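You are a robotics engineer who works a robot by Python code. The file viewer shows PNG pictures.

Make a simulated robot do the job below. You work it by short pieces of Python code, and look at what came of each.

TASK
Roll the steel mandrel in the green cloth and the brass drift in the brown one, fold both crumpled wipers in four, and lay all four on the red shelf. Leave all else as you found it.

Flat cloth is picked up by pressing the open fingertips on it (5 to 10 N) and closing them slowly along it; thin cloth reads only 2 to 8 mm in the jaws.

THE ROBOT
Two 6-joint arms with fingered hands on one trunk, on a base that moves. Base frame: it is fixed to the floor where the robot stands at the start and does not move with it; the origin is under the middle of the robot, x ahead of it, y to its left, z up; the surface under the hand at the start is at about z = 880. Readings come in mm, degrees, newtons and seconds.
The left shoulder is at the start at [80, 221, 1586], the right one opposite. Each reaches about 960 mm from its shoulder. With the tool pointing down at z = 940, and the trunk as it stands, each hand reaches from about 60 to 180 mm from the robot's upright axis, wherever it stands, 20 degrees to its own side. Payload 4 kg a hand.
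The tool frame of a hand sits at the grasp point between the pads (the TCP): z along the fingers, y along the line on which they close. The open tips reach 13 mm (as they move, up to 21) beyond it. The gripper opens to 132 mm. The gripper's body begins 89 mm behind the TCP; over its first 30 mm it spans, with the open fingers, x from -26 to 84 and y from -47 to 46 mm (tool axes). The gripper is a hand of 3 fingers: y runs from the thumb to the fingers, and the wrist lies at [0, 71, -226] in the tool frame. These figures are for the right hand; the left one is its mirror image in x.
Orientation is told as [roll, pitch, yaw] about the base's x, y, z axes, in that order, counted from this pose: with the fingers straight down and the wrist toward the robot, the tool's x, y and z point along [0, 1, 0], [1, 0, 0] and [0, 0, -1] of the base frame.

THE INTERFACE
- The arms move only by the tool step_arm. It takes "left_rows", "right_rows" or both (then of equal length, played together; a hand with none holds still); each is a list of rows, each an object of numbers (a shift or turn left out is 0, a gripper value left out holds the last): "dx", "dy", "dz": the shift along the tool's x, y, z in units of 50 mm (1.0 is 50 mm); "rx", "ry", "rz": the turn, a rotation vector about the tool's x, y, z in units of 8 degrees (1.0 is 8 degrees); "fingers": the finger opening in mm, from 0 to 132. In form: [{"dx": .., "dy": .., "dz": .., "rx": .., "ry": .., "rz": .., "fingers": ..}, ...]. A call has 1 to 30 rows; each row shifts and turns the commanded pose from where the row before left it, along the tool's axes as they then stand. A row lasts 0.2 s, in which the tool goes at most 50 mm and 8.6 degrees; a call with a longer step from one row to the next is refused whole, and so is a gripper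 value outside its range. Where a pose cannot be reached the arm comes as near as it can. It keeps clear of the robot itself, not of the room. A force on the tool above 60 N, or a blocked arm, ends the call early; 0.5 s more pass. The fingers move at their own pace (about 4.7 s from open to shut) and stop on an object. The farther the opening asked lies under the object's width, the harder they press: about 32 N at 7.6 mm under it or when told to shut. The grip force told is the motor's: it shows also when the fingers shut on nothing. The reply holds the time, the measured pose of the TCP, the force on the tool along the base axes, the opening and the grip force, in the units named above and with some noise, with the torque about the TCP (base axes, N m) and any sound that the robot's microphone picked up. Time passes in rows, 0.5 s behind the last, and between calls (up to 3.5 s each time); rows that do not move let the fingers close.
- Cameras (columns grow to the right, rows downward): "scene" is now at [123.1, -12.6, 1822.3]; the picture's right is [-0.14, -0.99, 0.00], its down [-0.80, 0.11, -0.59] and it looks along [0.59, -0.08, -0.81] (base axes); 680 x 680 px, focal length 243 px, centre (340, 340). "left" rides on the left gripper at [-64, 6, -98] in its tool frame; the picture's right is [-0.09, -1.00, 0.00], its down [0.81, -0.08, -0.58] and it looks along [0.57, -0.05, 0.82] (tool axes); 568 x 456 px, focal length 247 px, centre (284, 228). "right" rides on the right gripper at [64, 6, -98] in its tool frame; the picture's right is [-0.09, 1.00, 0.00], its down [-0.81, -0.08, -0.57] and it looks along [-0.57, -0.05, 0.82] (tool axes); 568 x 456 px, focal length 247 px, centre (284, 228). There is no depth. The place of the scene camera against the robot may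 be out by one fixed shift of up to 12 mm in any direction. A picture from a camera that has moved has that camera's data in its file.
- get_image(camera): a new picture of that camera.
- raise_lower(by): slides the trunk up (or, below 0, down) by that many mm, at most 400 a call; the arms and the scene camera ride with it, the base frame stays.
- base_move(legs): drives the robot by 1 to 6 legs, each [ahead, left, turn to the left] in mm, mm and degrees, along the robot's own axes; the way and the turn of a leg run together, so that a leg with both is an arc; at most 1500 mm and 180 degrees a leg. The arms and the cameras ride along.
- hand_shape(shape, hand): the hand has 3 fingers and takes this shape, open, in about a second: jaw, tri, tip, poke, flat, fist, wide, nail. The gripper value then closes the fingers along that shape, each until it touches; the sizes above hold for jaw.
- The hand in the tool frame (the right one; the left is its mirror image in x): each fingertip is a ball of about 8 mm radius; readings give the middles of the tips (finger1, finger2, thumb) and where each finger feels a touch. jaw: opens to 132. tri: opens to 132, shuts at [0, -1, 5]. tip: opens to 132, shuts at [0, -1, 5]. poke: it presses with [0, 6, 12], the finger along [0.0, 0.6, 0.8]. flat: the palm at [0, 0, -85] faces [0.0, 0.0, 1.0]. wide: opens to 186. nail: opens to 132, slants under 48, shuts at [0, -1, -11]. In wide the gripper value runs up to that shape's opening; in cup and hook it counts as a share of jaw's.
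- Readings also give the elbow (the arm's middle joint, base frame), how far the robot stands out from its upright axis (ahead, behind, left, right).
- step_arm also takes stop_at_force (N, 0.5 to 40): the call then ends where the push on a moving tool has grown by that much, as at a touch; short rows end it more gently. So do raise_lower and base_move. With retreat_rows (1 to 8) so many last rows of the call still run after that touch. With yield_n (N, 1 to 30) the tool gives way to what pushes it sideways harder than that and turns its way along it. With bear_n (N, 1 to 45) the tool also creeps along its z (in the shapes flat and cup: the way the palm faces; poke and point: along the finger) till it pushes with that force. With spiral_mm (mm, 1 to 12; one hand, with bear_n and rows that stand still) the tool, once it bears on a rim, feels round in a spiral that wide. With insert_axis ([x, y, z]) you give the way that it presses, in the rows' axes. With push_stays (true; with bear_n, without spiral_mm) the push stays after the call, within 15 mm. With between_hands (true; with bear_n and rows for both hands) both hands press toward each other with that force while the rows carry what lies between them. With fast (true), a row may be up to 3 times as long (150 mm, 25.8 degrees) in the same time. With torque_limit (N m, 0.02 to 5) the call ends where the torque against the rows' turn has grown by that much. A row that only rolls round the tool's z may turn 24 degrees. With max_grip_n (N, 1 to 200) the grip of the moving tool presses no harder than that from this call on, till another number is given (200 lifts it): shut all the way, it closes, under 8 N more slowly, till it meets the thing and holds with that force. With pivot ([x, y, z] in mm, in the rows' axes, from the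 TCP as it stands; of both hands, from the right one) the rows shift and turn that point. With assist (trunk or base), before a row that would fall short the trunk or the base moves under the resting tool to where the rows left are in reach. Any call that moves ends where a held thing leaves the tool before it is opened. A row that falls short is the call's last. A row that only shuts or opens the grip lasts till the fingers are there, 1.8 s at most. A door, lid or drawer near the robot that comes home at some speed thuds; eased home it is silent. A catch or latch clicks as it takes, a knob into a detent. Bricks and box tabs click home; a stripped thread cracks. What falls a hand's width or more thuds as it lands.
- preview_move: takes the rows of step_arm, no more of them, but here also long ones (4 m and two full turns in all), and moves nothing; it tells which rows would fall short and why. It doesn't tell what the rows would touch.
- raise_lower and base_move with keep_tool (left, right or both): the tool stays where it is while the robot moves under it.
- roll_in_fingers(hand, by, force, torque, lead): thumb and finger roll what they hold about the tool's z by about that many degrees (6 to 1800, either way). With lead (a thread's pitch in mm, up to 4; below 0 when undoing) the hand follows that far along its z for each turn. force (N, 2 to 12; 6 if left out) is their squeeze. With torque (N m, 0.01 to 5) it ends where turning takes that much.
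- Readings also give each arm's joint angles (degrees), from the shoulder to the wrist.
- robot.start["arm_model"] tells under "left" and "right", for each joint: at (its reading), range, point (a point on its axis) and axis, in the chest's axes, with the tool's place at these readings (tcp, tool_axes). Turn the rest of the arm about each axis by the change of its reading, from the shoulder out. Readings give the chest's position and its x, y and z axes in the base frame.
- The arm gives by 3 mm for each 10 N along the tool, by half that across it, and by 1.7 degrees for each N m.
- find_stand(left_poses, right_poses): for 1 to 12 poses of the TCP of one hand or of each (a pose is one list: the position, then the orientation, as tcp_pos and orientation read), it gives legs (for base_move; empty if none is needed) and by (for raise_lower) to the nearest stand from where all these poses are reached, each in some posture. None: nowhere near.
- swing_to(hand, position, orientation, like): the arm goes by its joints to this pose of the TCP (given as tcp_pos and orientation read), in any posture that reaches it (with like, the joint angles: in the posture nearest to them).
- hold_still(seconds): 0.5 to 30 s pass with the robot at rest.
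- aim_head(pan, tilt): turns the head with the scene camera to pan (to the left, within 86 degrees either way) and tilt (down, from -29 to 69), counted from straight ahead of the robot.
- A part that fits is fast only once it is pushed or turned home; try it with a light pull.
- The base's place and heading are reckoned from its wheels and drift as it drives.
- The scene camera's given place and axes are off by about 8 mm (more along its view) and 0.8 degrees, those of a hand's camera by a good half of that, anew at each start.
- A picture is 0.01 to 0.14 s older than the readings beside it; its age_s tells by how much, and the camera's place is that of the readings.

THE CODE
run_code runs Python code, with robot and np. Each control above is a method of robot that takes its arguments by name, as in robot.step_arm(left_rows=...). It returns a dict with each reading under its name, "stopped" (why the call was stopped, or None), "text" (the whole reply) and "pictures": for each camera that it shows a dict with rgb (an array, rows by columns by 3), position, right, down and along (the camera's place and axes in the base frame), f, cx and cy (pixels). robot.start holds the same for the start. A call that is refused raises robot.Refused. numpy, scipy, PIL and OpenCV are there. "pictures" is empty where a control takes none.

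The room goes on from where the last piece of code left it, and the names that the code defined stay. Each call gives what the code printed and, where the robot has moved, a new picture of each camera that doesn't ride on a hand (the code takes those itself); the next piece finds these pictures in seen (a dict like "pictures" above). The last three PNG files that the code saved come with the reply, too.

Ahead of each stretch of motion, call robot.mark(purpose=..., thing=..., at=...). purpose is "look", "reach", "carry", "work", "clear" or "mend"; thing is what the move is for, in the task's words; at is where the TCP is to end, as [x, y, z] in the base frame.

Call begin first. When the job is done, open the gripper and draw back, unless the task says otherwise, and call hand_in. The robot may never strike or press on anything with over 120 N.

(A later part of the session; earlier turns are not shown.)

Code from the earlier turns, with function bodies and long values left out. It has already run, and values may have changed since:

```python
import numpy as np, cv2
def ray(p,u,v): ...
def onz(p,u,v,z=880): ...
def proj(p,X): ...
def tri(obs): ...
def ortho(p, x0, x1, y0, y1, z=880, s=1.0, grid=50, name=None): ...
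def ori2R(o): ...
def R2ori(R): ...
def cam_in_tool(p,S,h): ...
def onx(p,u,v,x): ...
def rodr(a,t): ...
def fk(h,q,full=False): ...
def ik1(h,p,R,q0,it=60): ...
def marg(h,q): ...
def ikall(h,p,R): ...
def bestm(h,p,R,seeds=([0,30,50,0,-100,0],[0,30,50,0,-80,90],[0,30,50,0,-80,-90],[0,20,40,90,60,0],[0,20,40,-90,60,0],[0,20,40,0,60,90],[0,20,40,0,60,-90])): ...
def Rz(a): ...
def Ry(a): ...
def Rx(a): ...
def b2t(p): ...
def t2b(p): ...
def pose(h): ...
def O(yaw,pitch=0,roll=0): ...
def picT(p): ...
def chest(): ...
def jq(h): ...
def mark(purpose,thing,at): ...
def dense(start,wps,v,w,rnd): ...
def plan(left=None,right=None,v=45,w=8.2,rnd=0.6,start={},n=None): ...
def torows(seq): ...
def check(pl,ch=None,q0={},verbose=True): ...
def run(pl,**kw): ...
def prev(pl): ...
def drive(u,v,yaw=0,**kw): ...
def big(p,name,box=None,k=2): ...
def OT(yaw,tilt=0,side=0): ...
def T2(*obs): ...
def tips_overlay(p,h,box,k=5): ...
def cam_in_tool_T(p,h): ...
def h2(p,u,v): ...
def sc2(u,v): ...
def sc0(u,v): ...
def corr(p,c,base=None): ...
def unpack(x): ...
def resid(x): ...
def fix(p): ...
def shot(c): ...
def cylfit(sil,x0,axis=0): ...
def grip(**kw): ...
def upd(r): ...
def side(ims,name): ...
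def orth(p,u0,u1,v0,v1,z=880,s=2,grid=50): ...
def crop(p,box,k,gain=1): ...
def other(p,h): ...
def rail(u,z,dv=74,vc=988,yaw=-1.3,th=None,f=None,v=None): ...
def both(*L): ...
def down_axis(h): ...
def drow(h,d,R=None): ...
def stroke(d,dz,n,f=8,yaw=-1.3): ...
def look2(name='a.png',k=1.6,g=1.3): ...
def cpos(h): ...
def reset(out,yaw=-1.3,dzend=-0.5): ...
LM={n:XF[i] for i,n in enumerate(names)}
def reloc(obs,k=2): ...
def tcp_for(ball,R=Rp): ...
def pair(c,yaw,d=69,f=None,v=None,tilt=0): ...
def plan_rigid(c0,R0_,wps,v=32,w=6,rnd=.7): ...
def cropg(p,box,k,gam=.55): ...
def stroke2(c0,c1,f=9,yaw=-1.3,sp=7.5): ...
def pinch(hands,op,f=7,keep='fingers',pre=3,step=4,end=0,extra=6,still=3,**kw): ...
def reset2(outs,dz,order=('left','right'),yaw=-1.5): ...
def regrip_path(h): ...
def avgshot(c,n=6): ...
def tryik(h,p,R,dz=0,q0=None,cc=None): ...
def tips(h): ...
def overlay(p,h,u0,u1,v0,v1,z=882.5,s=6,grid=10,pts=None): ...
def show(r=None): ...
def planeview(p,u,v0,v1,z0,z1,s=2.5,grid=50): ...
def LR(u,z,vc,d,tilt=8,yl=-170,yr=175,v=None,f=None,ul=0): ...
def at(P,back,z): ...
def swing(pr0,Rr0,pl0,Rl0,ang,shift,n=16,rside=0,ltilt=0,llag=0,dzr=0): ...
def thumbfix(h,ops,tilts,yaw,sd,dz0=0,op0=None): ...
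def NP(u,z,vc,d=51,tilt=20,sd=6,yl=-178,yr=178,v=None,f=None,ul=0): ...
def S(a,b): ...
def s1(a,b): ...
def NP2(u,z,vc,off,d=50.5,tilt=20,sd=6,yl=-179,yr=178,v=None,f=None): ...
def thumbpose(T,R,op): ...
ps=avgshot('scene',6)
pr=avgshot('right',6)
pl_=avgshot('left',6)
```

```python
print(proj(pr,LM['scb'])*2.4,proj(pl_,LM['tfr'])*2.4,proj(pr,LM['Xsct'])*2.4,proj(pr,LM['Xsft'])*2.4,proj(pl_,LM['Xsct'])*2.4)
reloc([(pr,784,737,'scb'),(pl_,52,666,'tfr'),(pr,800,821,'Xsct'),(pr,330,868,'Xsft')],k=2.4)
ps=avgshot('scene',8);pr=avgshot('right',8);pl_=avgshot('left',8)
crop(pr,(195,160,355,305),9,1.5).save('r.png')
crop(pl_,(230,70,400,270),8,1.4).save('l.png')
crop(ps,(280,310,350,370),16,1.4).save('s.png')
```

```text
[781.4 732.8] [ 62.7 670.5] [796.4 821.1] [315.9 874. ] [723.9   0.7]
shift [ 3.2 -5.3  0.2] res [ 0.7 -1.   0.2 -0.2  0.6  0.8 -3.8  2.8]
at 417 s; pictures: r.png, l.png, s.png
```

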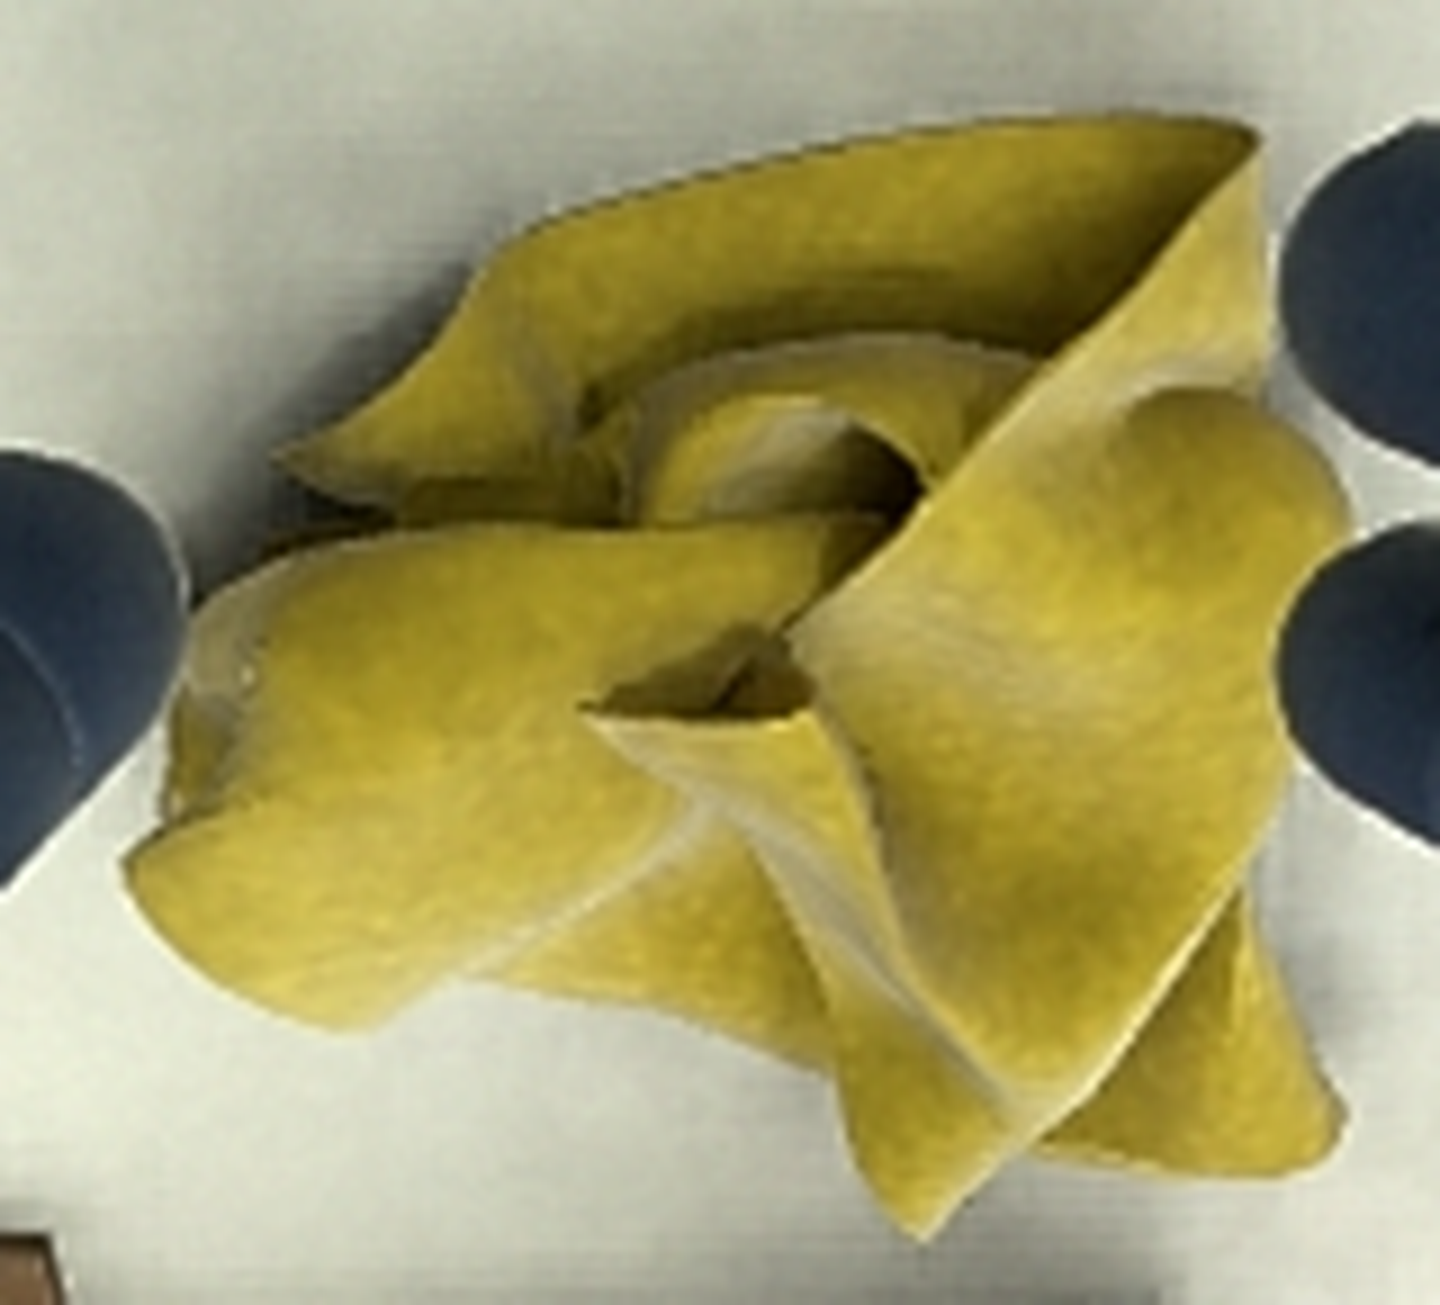

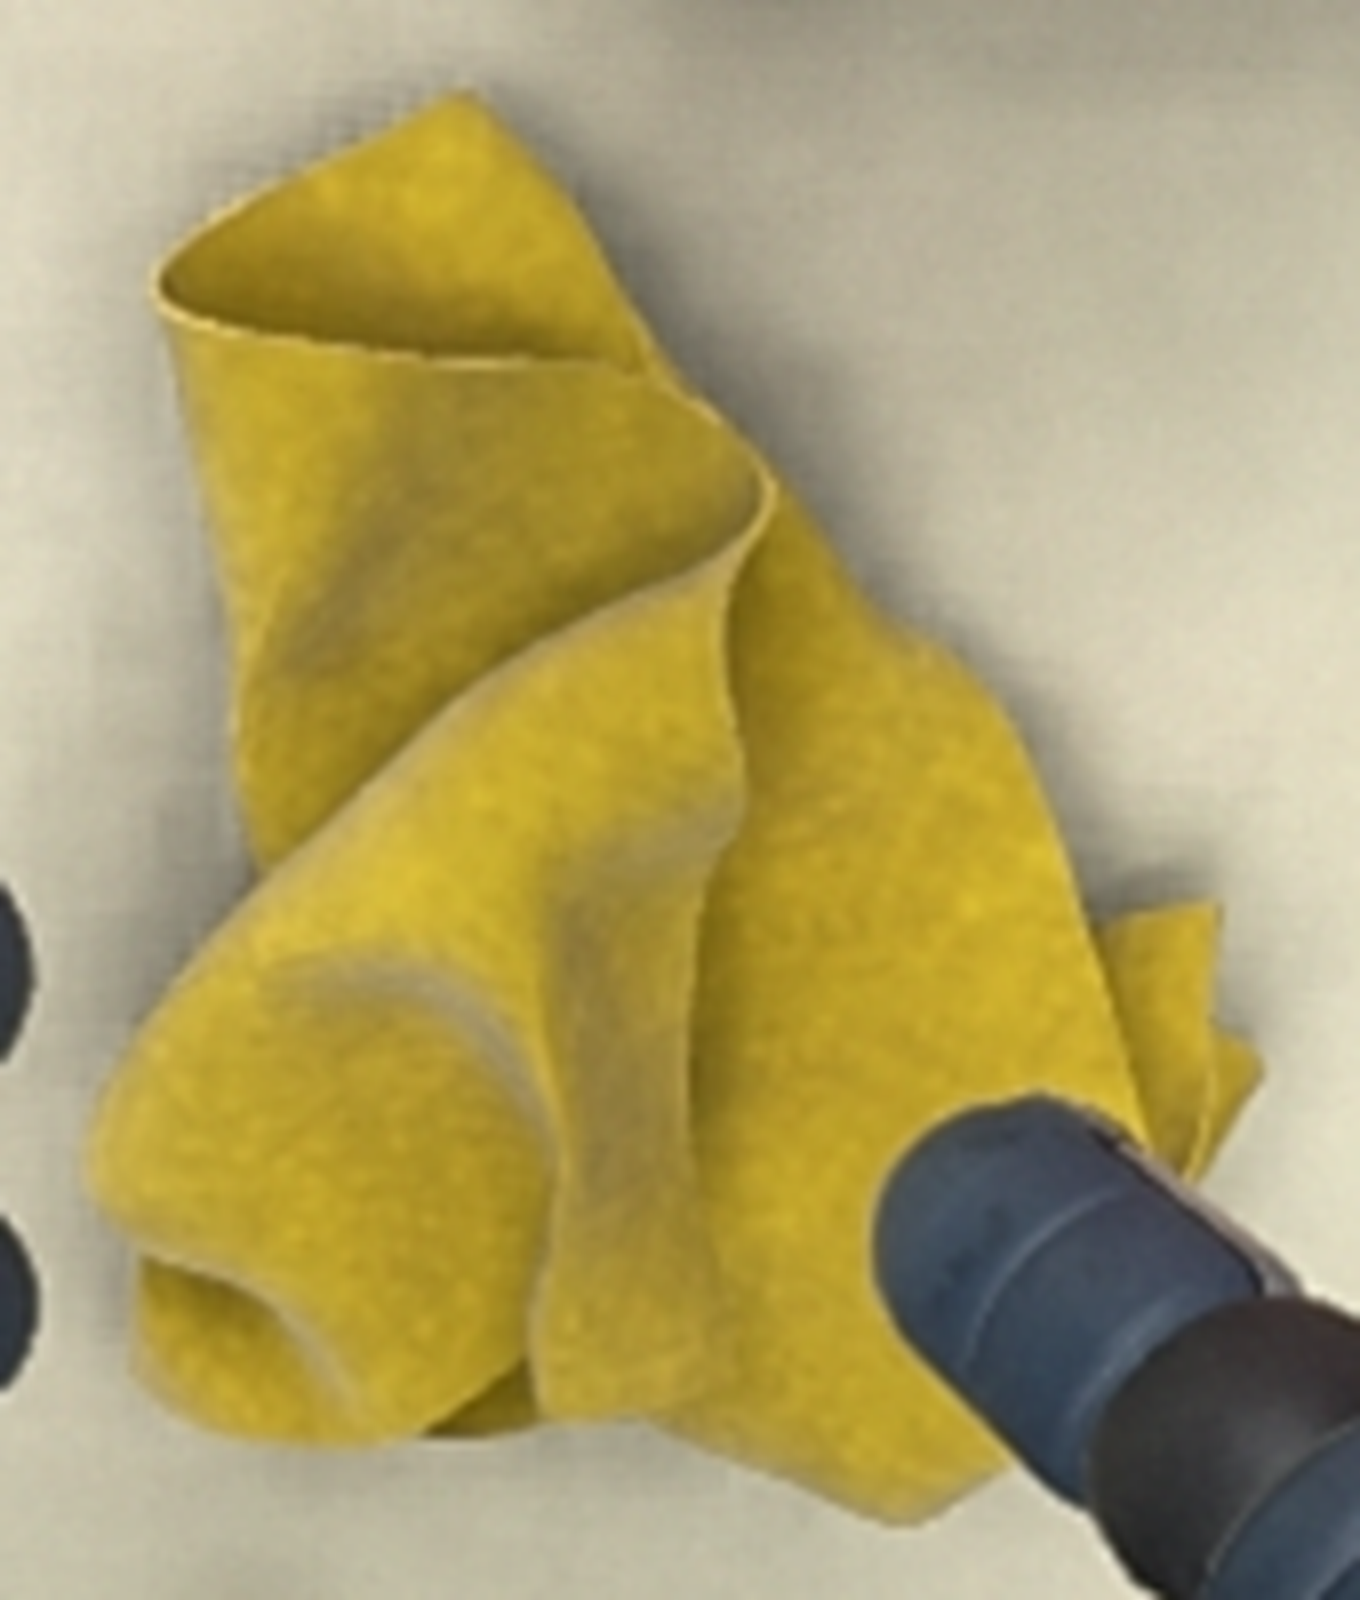

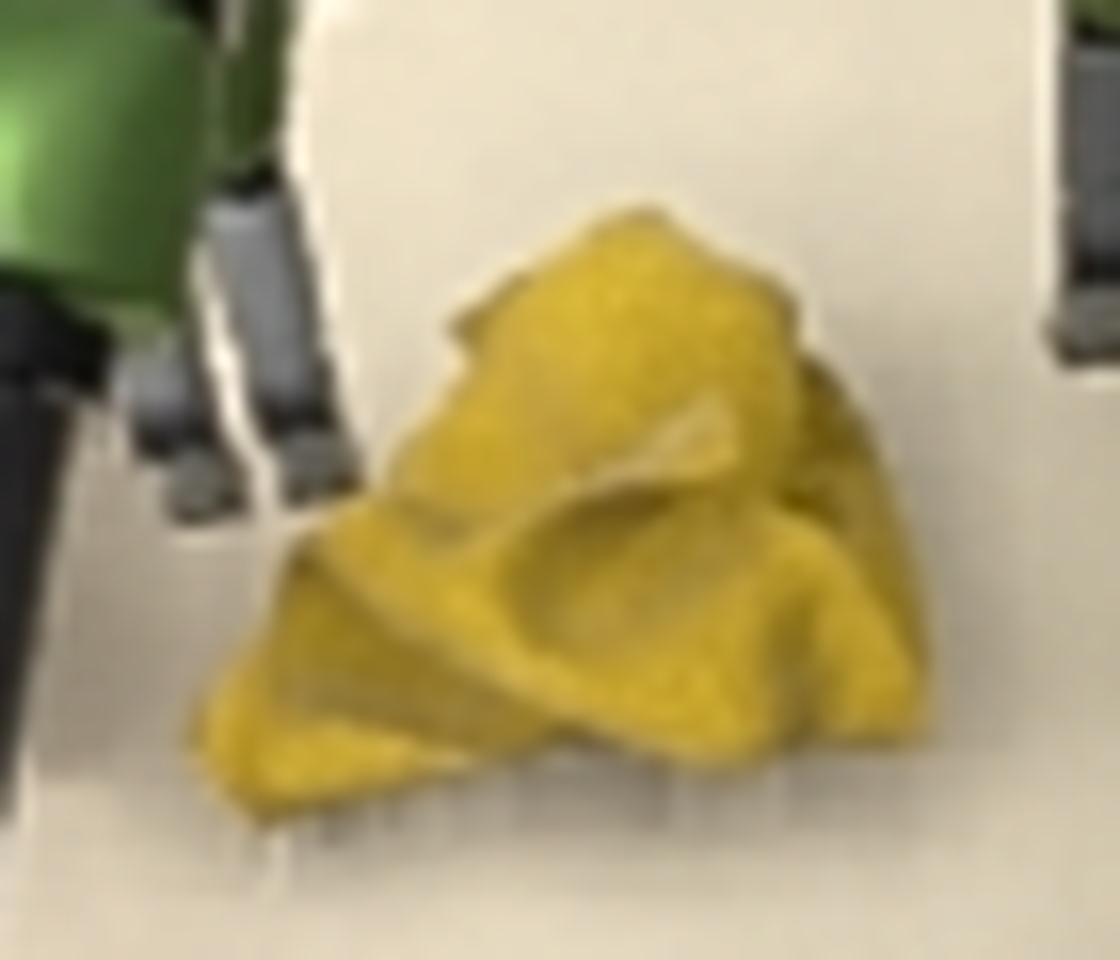

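```python
R_=lambda x,y:(pr,195+x/9,160+y/9)
L_=lambda x,y:(pl_,230+x/8,70+y/8)
S_=lambda x,y:(ps,280+x/16,310+y/16)
for n,o in dict(B=[R_(583,708),L_(712,1385)],B2=[R_(812,710),L_(542,1420)],loop2=[R_(922,1240),L_(775,490)],loop1=[R_(1345,1125),L_(155,290)],near=[R_(1255,135),L_(135,1370)],e=[R_(715,800),L_(700,1000)],e2=[R_(800,940),L_(745,790)],far=[R_(125,870),S_(650,210)],farR=[R_(190,610),L_(905,1525)]).items():
    X,res=tri(o);print(n,np.round(X,1),res,'scene',np.round((proj(ps,X)-[280,310])*16))
for z in(881,885,890):
    X=onz(*L_(465,90),z);print('A',np.round(X,1),np.round((proj(pr,X)-[195,160])*9),np.round((proj(ps,X)-[280,310])*16))
for z in(881,890,900):
    X=onz(*R_(275,460),z);print('C',np.round(X,1),np.round((proj(pl_,X)-[230,70])*8),np.round((proj(ps,X)-[280,310])*16))
for z in(881,890,900):
    X=onz(*L_(1218,905),z);print('D',np.round(X,1),np.round((proj(pr,X)-[195,160])*9),np.round((proj(ps,X)-[280,310])*16))
side([orth(pl_,300,540,80,320,882,4,20),orth(pr,300,540,80,320,882,4,20)],'o.png')
```

```text
B [423.1 155.8 924.2] [array([ 2.5, -0.9]), array([2.4, 0.6])] scene [724. 389.]
B2 [398.1 154.7 932.8] [array([ 1.3, -0.4]), array([1.2, 0.2])] scene [742. 449.]
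loop2 [404.8 270.5 914.9] [array([ 0.1, -0. ]), array([0.2, 0. ])] scene [269. 537.]
loop1 [339.2 278.8 898. ] [array([ 1.2, -0.1]), array([1.8, 0.1])] scene [264. 807.]
near [340.1 119.2 888.2] [array([ 1.4, -0.2]), array([ 1.1, -0. ])] scene [928. 726.]
e [417.  198.3 894.2] [array([ 2.8, -0.8]), array([3.2, 0.6])] scene [566. 503.]
e2 [414.  228.4 893. ] [array([ 0.5, -0.1]), array([0.6, 0.1])] scene [448. 533.]
far [482.9 167.  926.3] [array([ 1. , -0.9]), array([-0.1, -0.3])] scene [648. 205.]
farR [458.4 132.5 925.1] [array([ 5., -2.]), array([4.2, 1.7])] scene [796. 264.]
A [368.6 299.2 881. ] [1157. 1148.] [182. 752.]
A [368.5 299.6 885. ] [1162. 1169.] [178. 744.]
A [368.4 300.1 890. ] [1167. 1196.] [172. 734.]
C [465.7 143.  881. ] [ 945. 1298.] [759. 353.]
C [462.2 137.8 890. ] [ 926. 1358.] [779. 340.]
C [458.3 131.9 900. ] [ 904. 1426.] [802. 325.]
D [484.5 214.7 881. ] [314. 884.] [479. 334.]
D [480.1 218.7 890. ] [342. 943.] [462. 329.]
D [475.1 223.1 900. ] [ 374. 1010.] [443. 322.]
at 417 s; pictures: o.png
```

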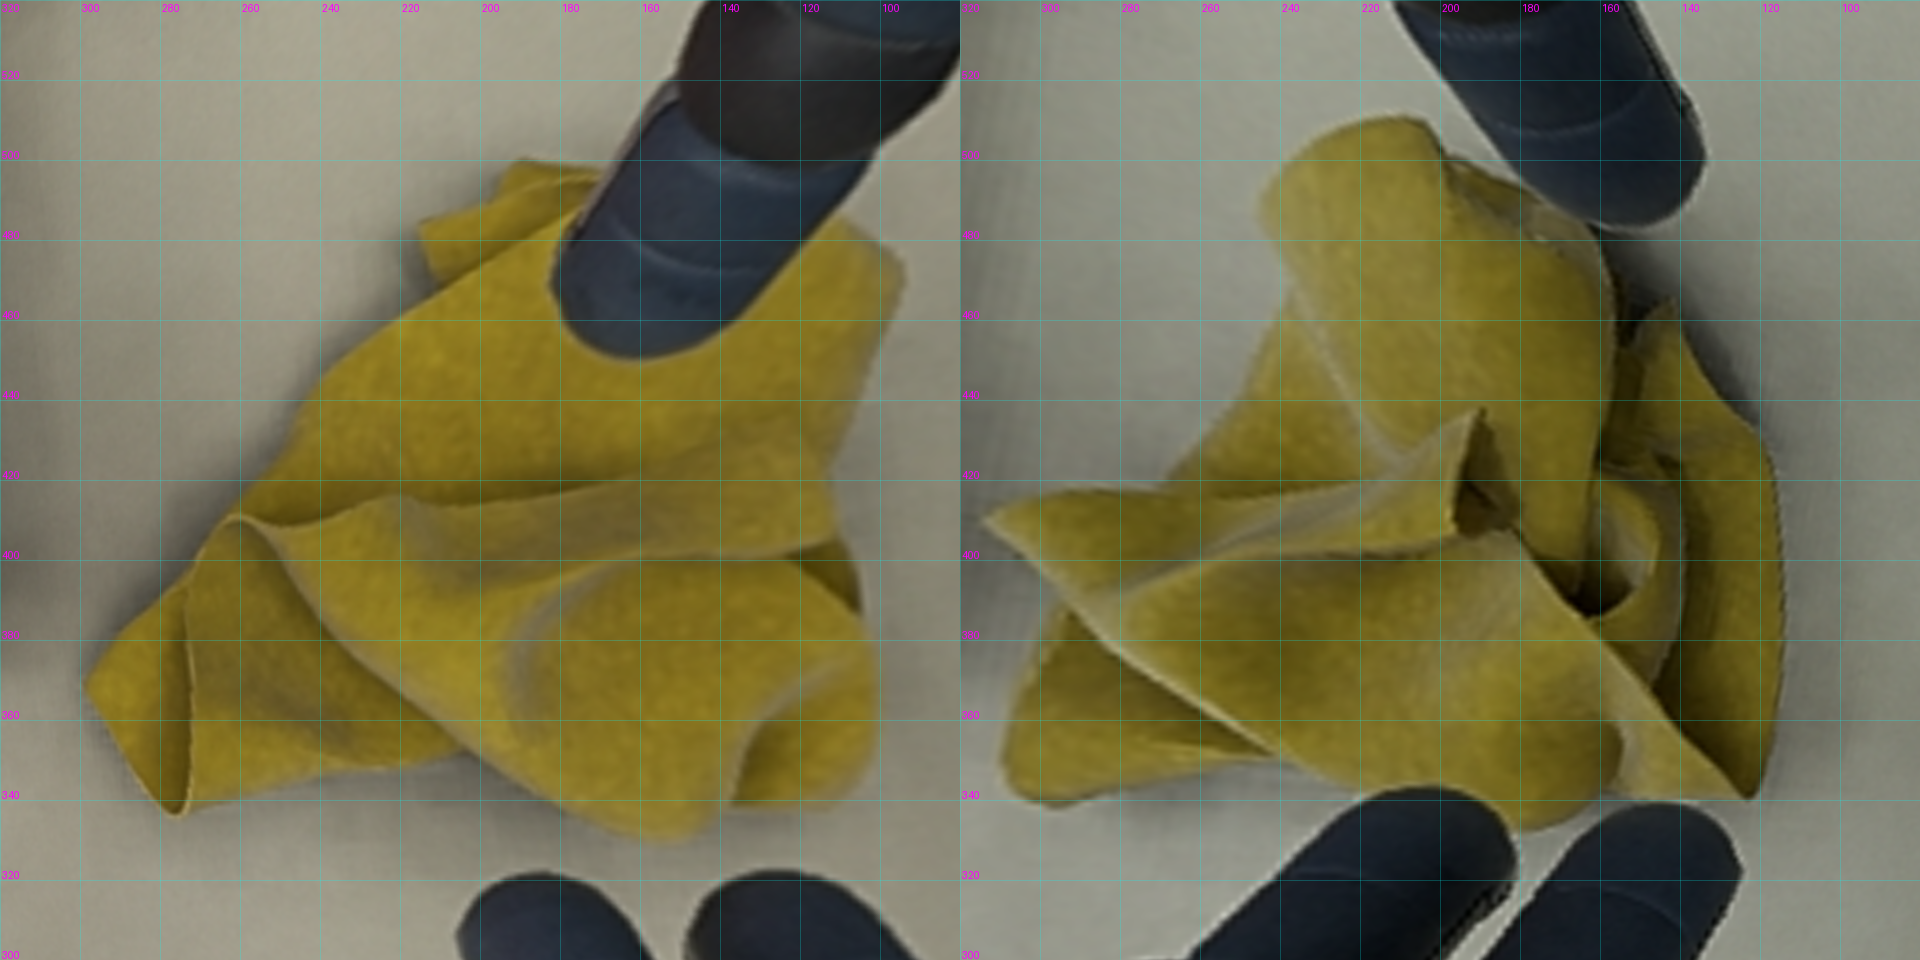

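```python
p0r,p0l=pr,pl_
P=plan(left=[([355,325,1020],OT(-179),28)],right=[([411,168,975],OT(180),38)],v=30)
check(P)
print(tryik('right',[411,168,920],OT(180)),tryik('left',[360,290,895],OT(170)))
mark('reach','yellow wiper',[411,168,975])
run(P)
pr=avgshot('right',8);pl_=avgshot('left',8)
crop(pr,(150,110,410,330),6,1.5).save('r.png')
crop(pl_,(210,130,420,340),7,1.4).save('l.png')
```

```text
left rows 7 err 0.0 margin 5.2 jump 2 qend [ -11   21   93   -9  -75 -167] wrist [ 284.  324. 1241.]
right rows 7 err 0.0 margin 6.0 jump 5 qend [ -19   33   66  -13  -61 -160] wrist [ 340.  168. 1196.]
arm gap 158
(array([ -19,   33,   56,  -14,  -52, -157]), np.float64(0.0), np.float64(14.5)) (array([ -13,   20,   73,   -4,  -54, -172]), np.float64(5.8), np.float64(0.0))
t 419.4 stopped: None
left [ 355.   324.5 1019.6] [   0.2    0.1 -178.9] open 29.4 grip 0.0 F [0.5, -0.9, 0.3] q [ -11   20   95   -9  -76 -167]
right [411.5 167.3 975. ] [ -0.2  -0.  179.9] open 38.1 grip 0.1 F [-0.1, -0.1, 0.1] q [ -19   32   69  -13  -62 -160]
chest [-279.5  216.  1473.4] -1.7
at 419 s; pictures: scene, r.png, l.png
```

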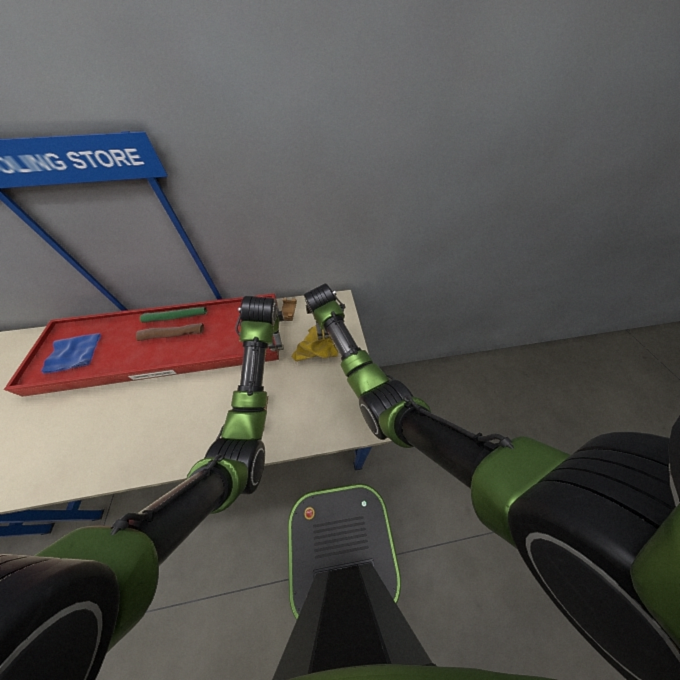

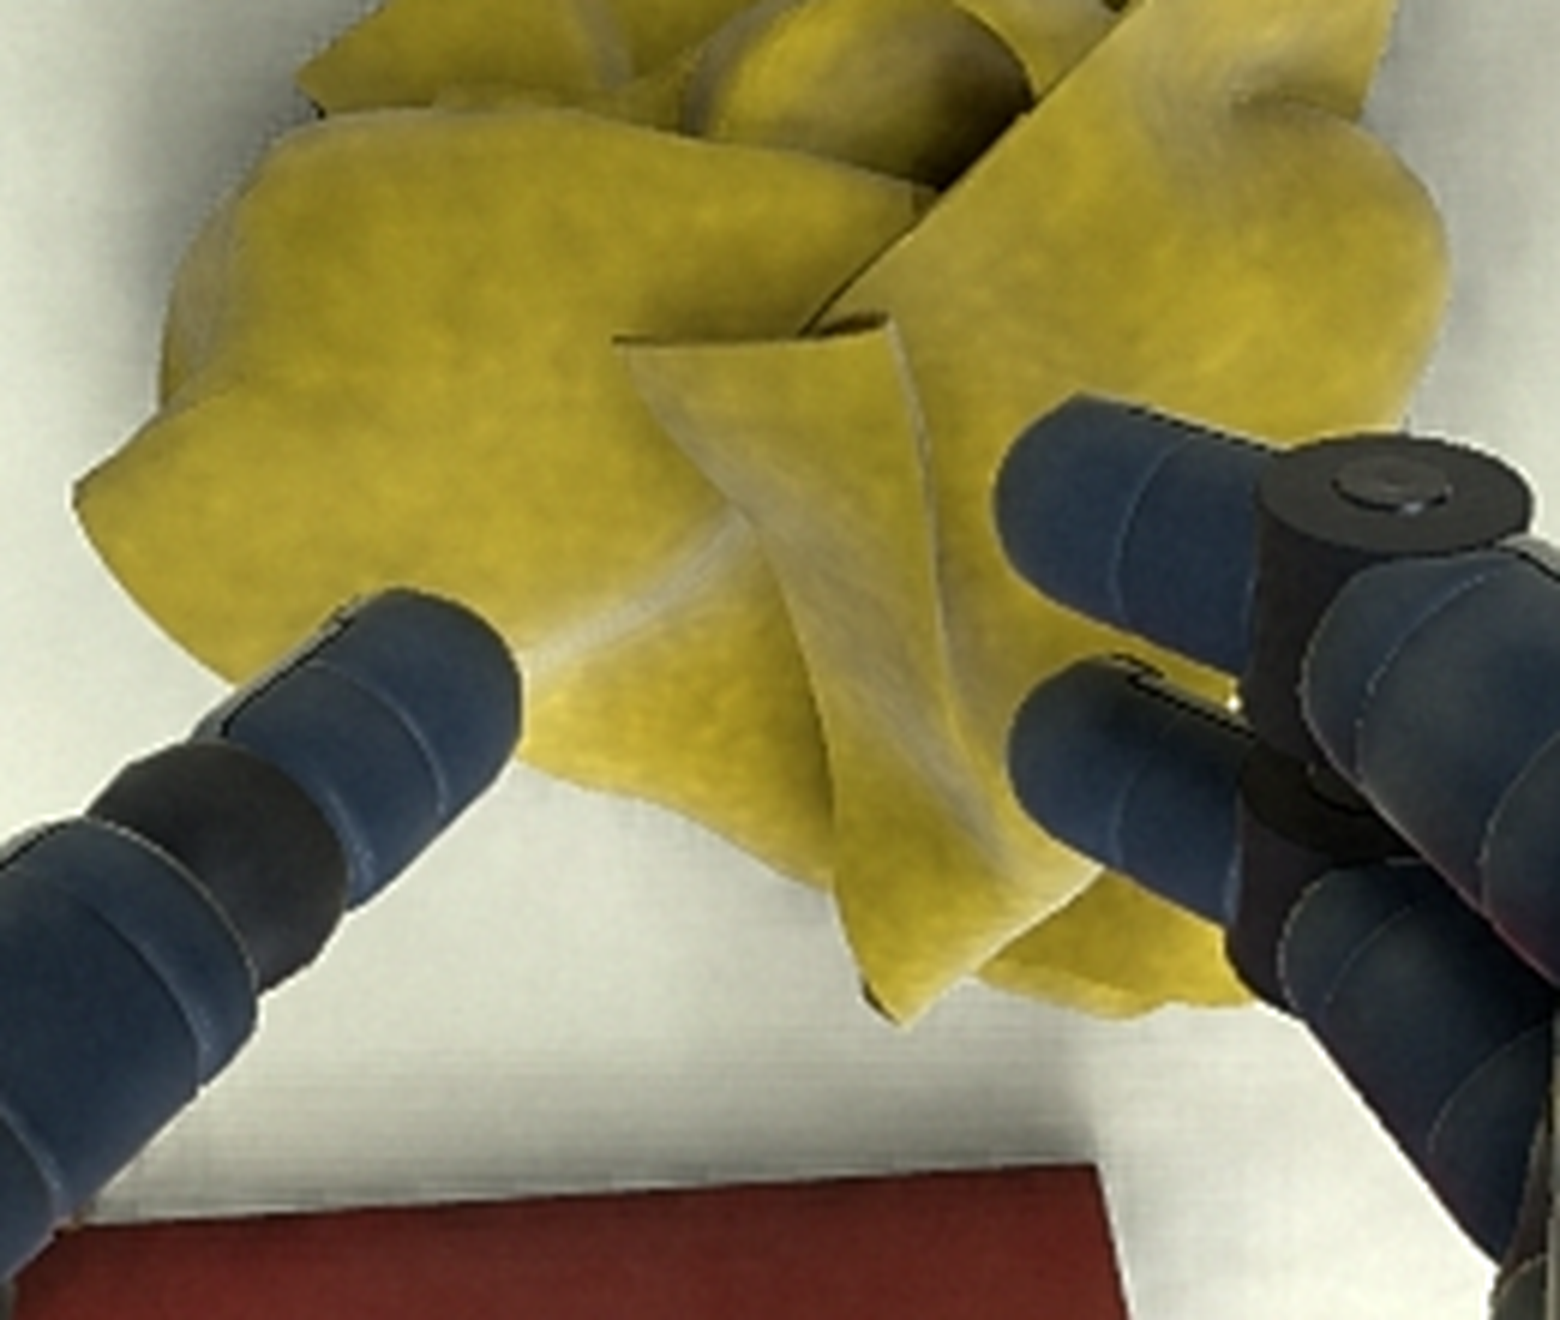

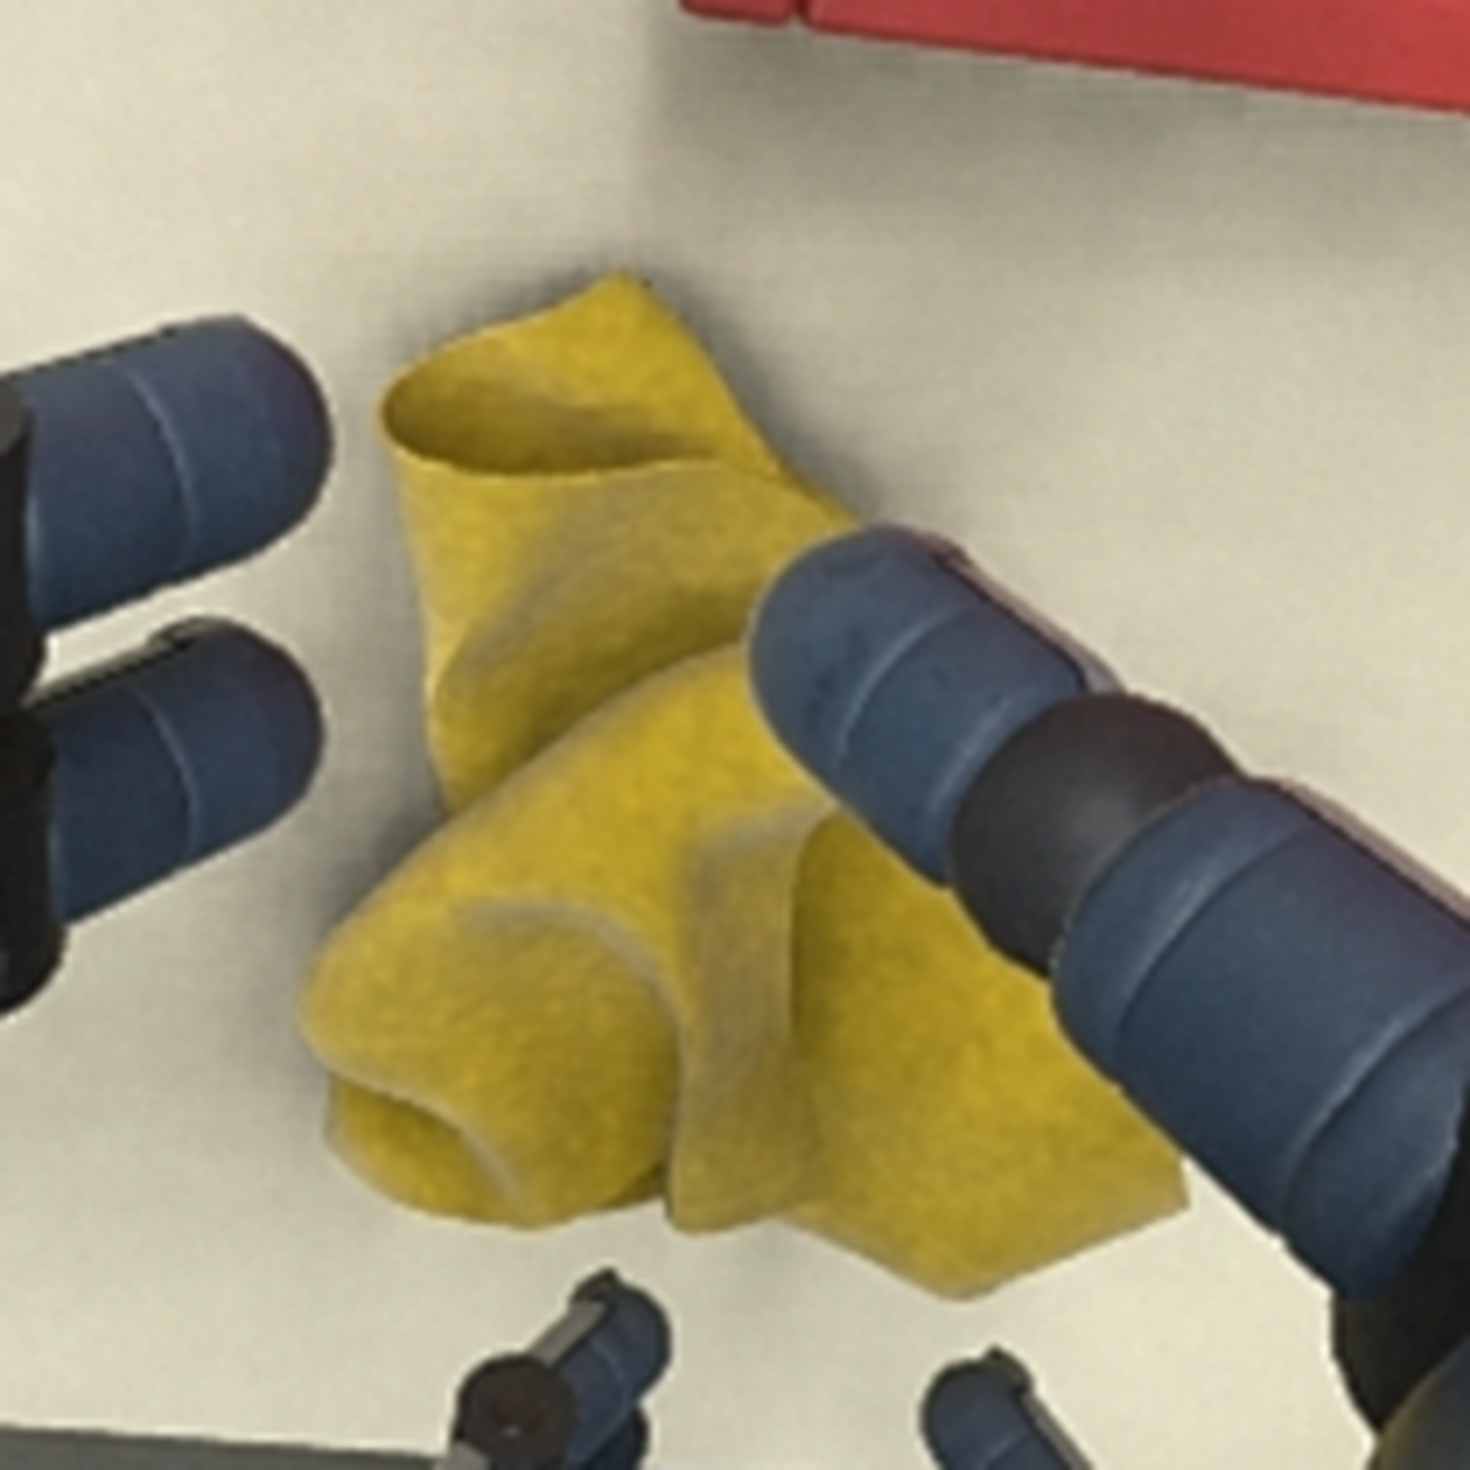

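```python
R2=lambda x,y:(pr,150+x/6,110+y/6)
R1=lambda x,y:(p0r,195+x/9,160+y/9)
L1=lambda x,y:(p0l,230+x/8,70+y/8)
L2=lambda x,y:(pl_,210+x/7,130+y/7)
for n,o in dict(B=[R1(583,708),R2(613,342)],B2=[R1(812,710),R2(890,322)],B2l=[R1(812,710),R2(890,322),L1(542,1420),L2(678,1228)],C=[R1(275,460),R2(296,76)],far=[R1(125,870),R2(75,495)],loop2=[R1(922,1240),R2(905,1025)],A=[L1(465,90),L2(622,272)]).items():
    X,res=tri(o);print(n,np.round(X,1),res)
import cv2
from scipy import ndimage as ndi
def samp(p,U,V,Z):
    q=proj(p,np.stack([U,V,Z],-1));g=p['rgb'][...,:2].astype(np.float32).mean(2)
    return cv2.remap(np.log(g+5),(q[...,0]-.5).astype(np.float32),(q[...,1]-.5).astype(np.float32),cv2.INTER_CUBIC)
U,V=np.meshgrid(np.arange(360,490,1.),np.arange(120,230,1.),indexing='ij')
zs=np.arange(882,945,1.);Cc=[]
for z in zs:
    Z=np.full_like(U,z);a=samp(p0r,U,V,Z);b=samp(pr,U,V,Z)
    a=ndi.gaussian_filter(a,.8)-ndi.gaussian_filter(a,4);b=ndi.gaussian_filter(b,.8)-ndi.gaussian_filter(b,4)
    G=lambda x:ndi.gaussian_filter(x,4.5)
    Cc.append(G(a*b)/np.sqrt(G(a*a)*G(b*b)+1e-10))
Cc=np.array(Cc);H=zs[Cc.argmax(0)];M=Cc.max(0)
print('    ',[int(v) for v in range(210,125,-10)])
for u in range(470,365,-10): print(u,[f'{int(H[u-360,v-120])}({M[u-360,v-120]:.1f})' for v in range(210,125,-10)])
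```

```text
B [427.3 159.6 920. ] [array([-0.3, -0. ]), array([0.5, 0.1])]
B2 [399.7 155.9 931.5] [array([-0.1, -0. ]), array([0.1, 0. ])]
B2l [398.6 155.2 932.2] [array([ 0.9, -0.3]), array([ 2.1, -0.8]), array([ 1.7, -0.5]), array([0.3, 0.6])]
C [461.5 136.5 892.1] [array([-0.1,  0. ]), array([ 0.2, -0. ])]
far [484.7 168.1 926.2] [array([-0.2,  0.1]), array([ 0.4, -0.1])]
loop2 [403.4 257.2 925.1] [array([-0., -0.]), array([0.1, 0.1])]
A [368.8 299.8 886.1] [array([ 0.4, -0.1]), array([-0.3,  0.1])]
     [210, 200, 190, 180, 170, 160, 150, 140, 130]
470 ['914(0.2)', '919(0.3)', '917(0.3)', '929(0.3)', '923(0.8)', '924(0.7)', '928(0.5)', '904(0.4)', '882(0.4)']
460 ['882(0.1)', '900(0.2)', '922(0.2)', '884(0.5)', '928(0.4)', '929(0.7)', '931(0.6)', '908(0.7)', '910(0.7)']
450 ['926(0.1)', '903(0.2)', '920(0.2)', '889(0.4)', '927(0.3)', '932(0.7)', '911(0.5)', '910(0.9)', '911(0.7)']
440 ['905(0.3)', '913(0.3)', '888(0.4)', '892(0.5)', '922(0.5)', '925(0.7)', '925(0.7)', '910(0.9)', '893(0.7)']
430 ['940(0.4)', '904(0.5)', '913(0.6)', '919(0.5)', '922(0.6)', '922(0.8)', '921(0.8)', '912(0.9)', '910(0.6)']
420 ['908(0.8)', '907(0.7)', '912(0.5)', '918(0.2)', '924(0.6)', '925(0.8)', '911(0.8)', '911(0.8)', '887(0.7)']
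410 ['910(0.9)', '911(0.7)', '893(0.4)', '924(0.3)', '928(0.8)', '928(0.9)', '909(0.8)', '908(0.8)', '888(0.8)']
400 ['926(0.5)', '926(0.3)', '925(0.5)', '921(0.3)', '926(0.5)', '929(0.8)', '918(0.7)', '902(0.7)', '891(0.7)']
390 ['928(0.5)', '882(0.3)', '891(0.3)', '904(0.3)', '908(0.2)', '915(0.8)', '917(0.9)', '913(0.8)', '894(0.7)']
380 ['898(0.3)', '882(0.3)', '890(0.2)', '941(0.2)', '921(0.2)', '912(0.7)', '916(0.9)', '913(0.9)', '894(0.7)']
370 ['944(0.2)', '936(0.2)', '926(0.2)', '887(0.5)', '916(0.5)', '914(0.5)', '910(0.8)', '911(0.8)', '907(0.7)']
at 419 s; pictures: none, as the robot has not moved
```

```python
P=plan(right=[([403,171,945],OT(180),25),([403,171,921],OT(180),25,12)],v=16)
check(P)
mark('reach','yellow wiper',[403,171,921])
run(P)
pr=avgshot('right',6);pl_=avgshot('left',6)
crop(pr,(150,110,410,330),6,1.5).save('r.png')
crop(pl_,(210,130,420,340),7,1.4).save('l.png')
```

```text
right rows 8 err 0.0 margin 12.0 jump 3 qend [ -20   32   59  -14  -53 -157] wrist [ 332.  171. 1142.]
t 421.4 stopped: None
left [ 354.9  324.5 1019.6] [   0.2    0.1 -178.9] open 29.4 grip 0.0 F [0.4, -0.9, 0.3] q [ -11   20   95   -9  -76 -167]
right [402.6 170.9 920.4] [ -0.1   0.  179.9] open 23.9 grip 0.1 F [0.2, 0.1, 0.2] q [ -20   31   62  -14  -55 -157]
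chest [-279.7  216.  1473.4] -1.7
at 421 s; pictures: scene, r.png, l.png
```

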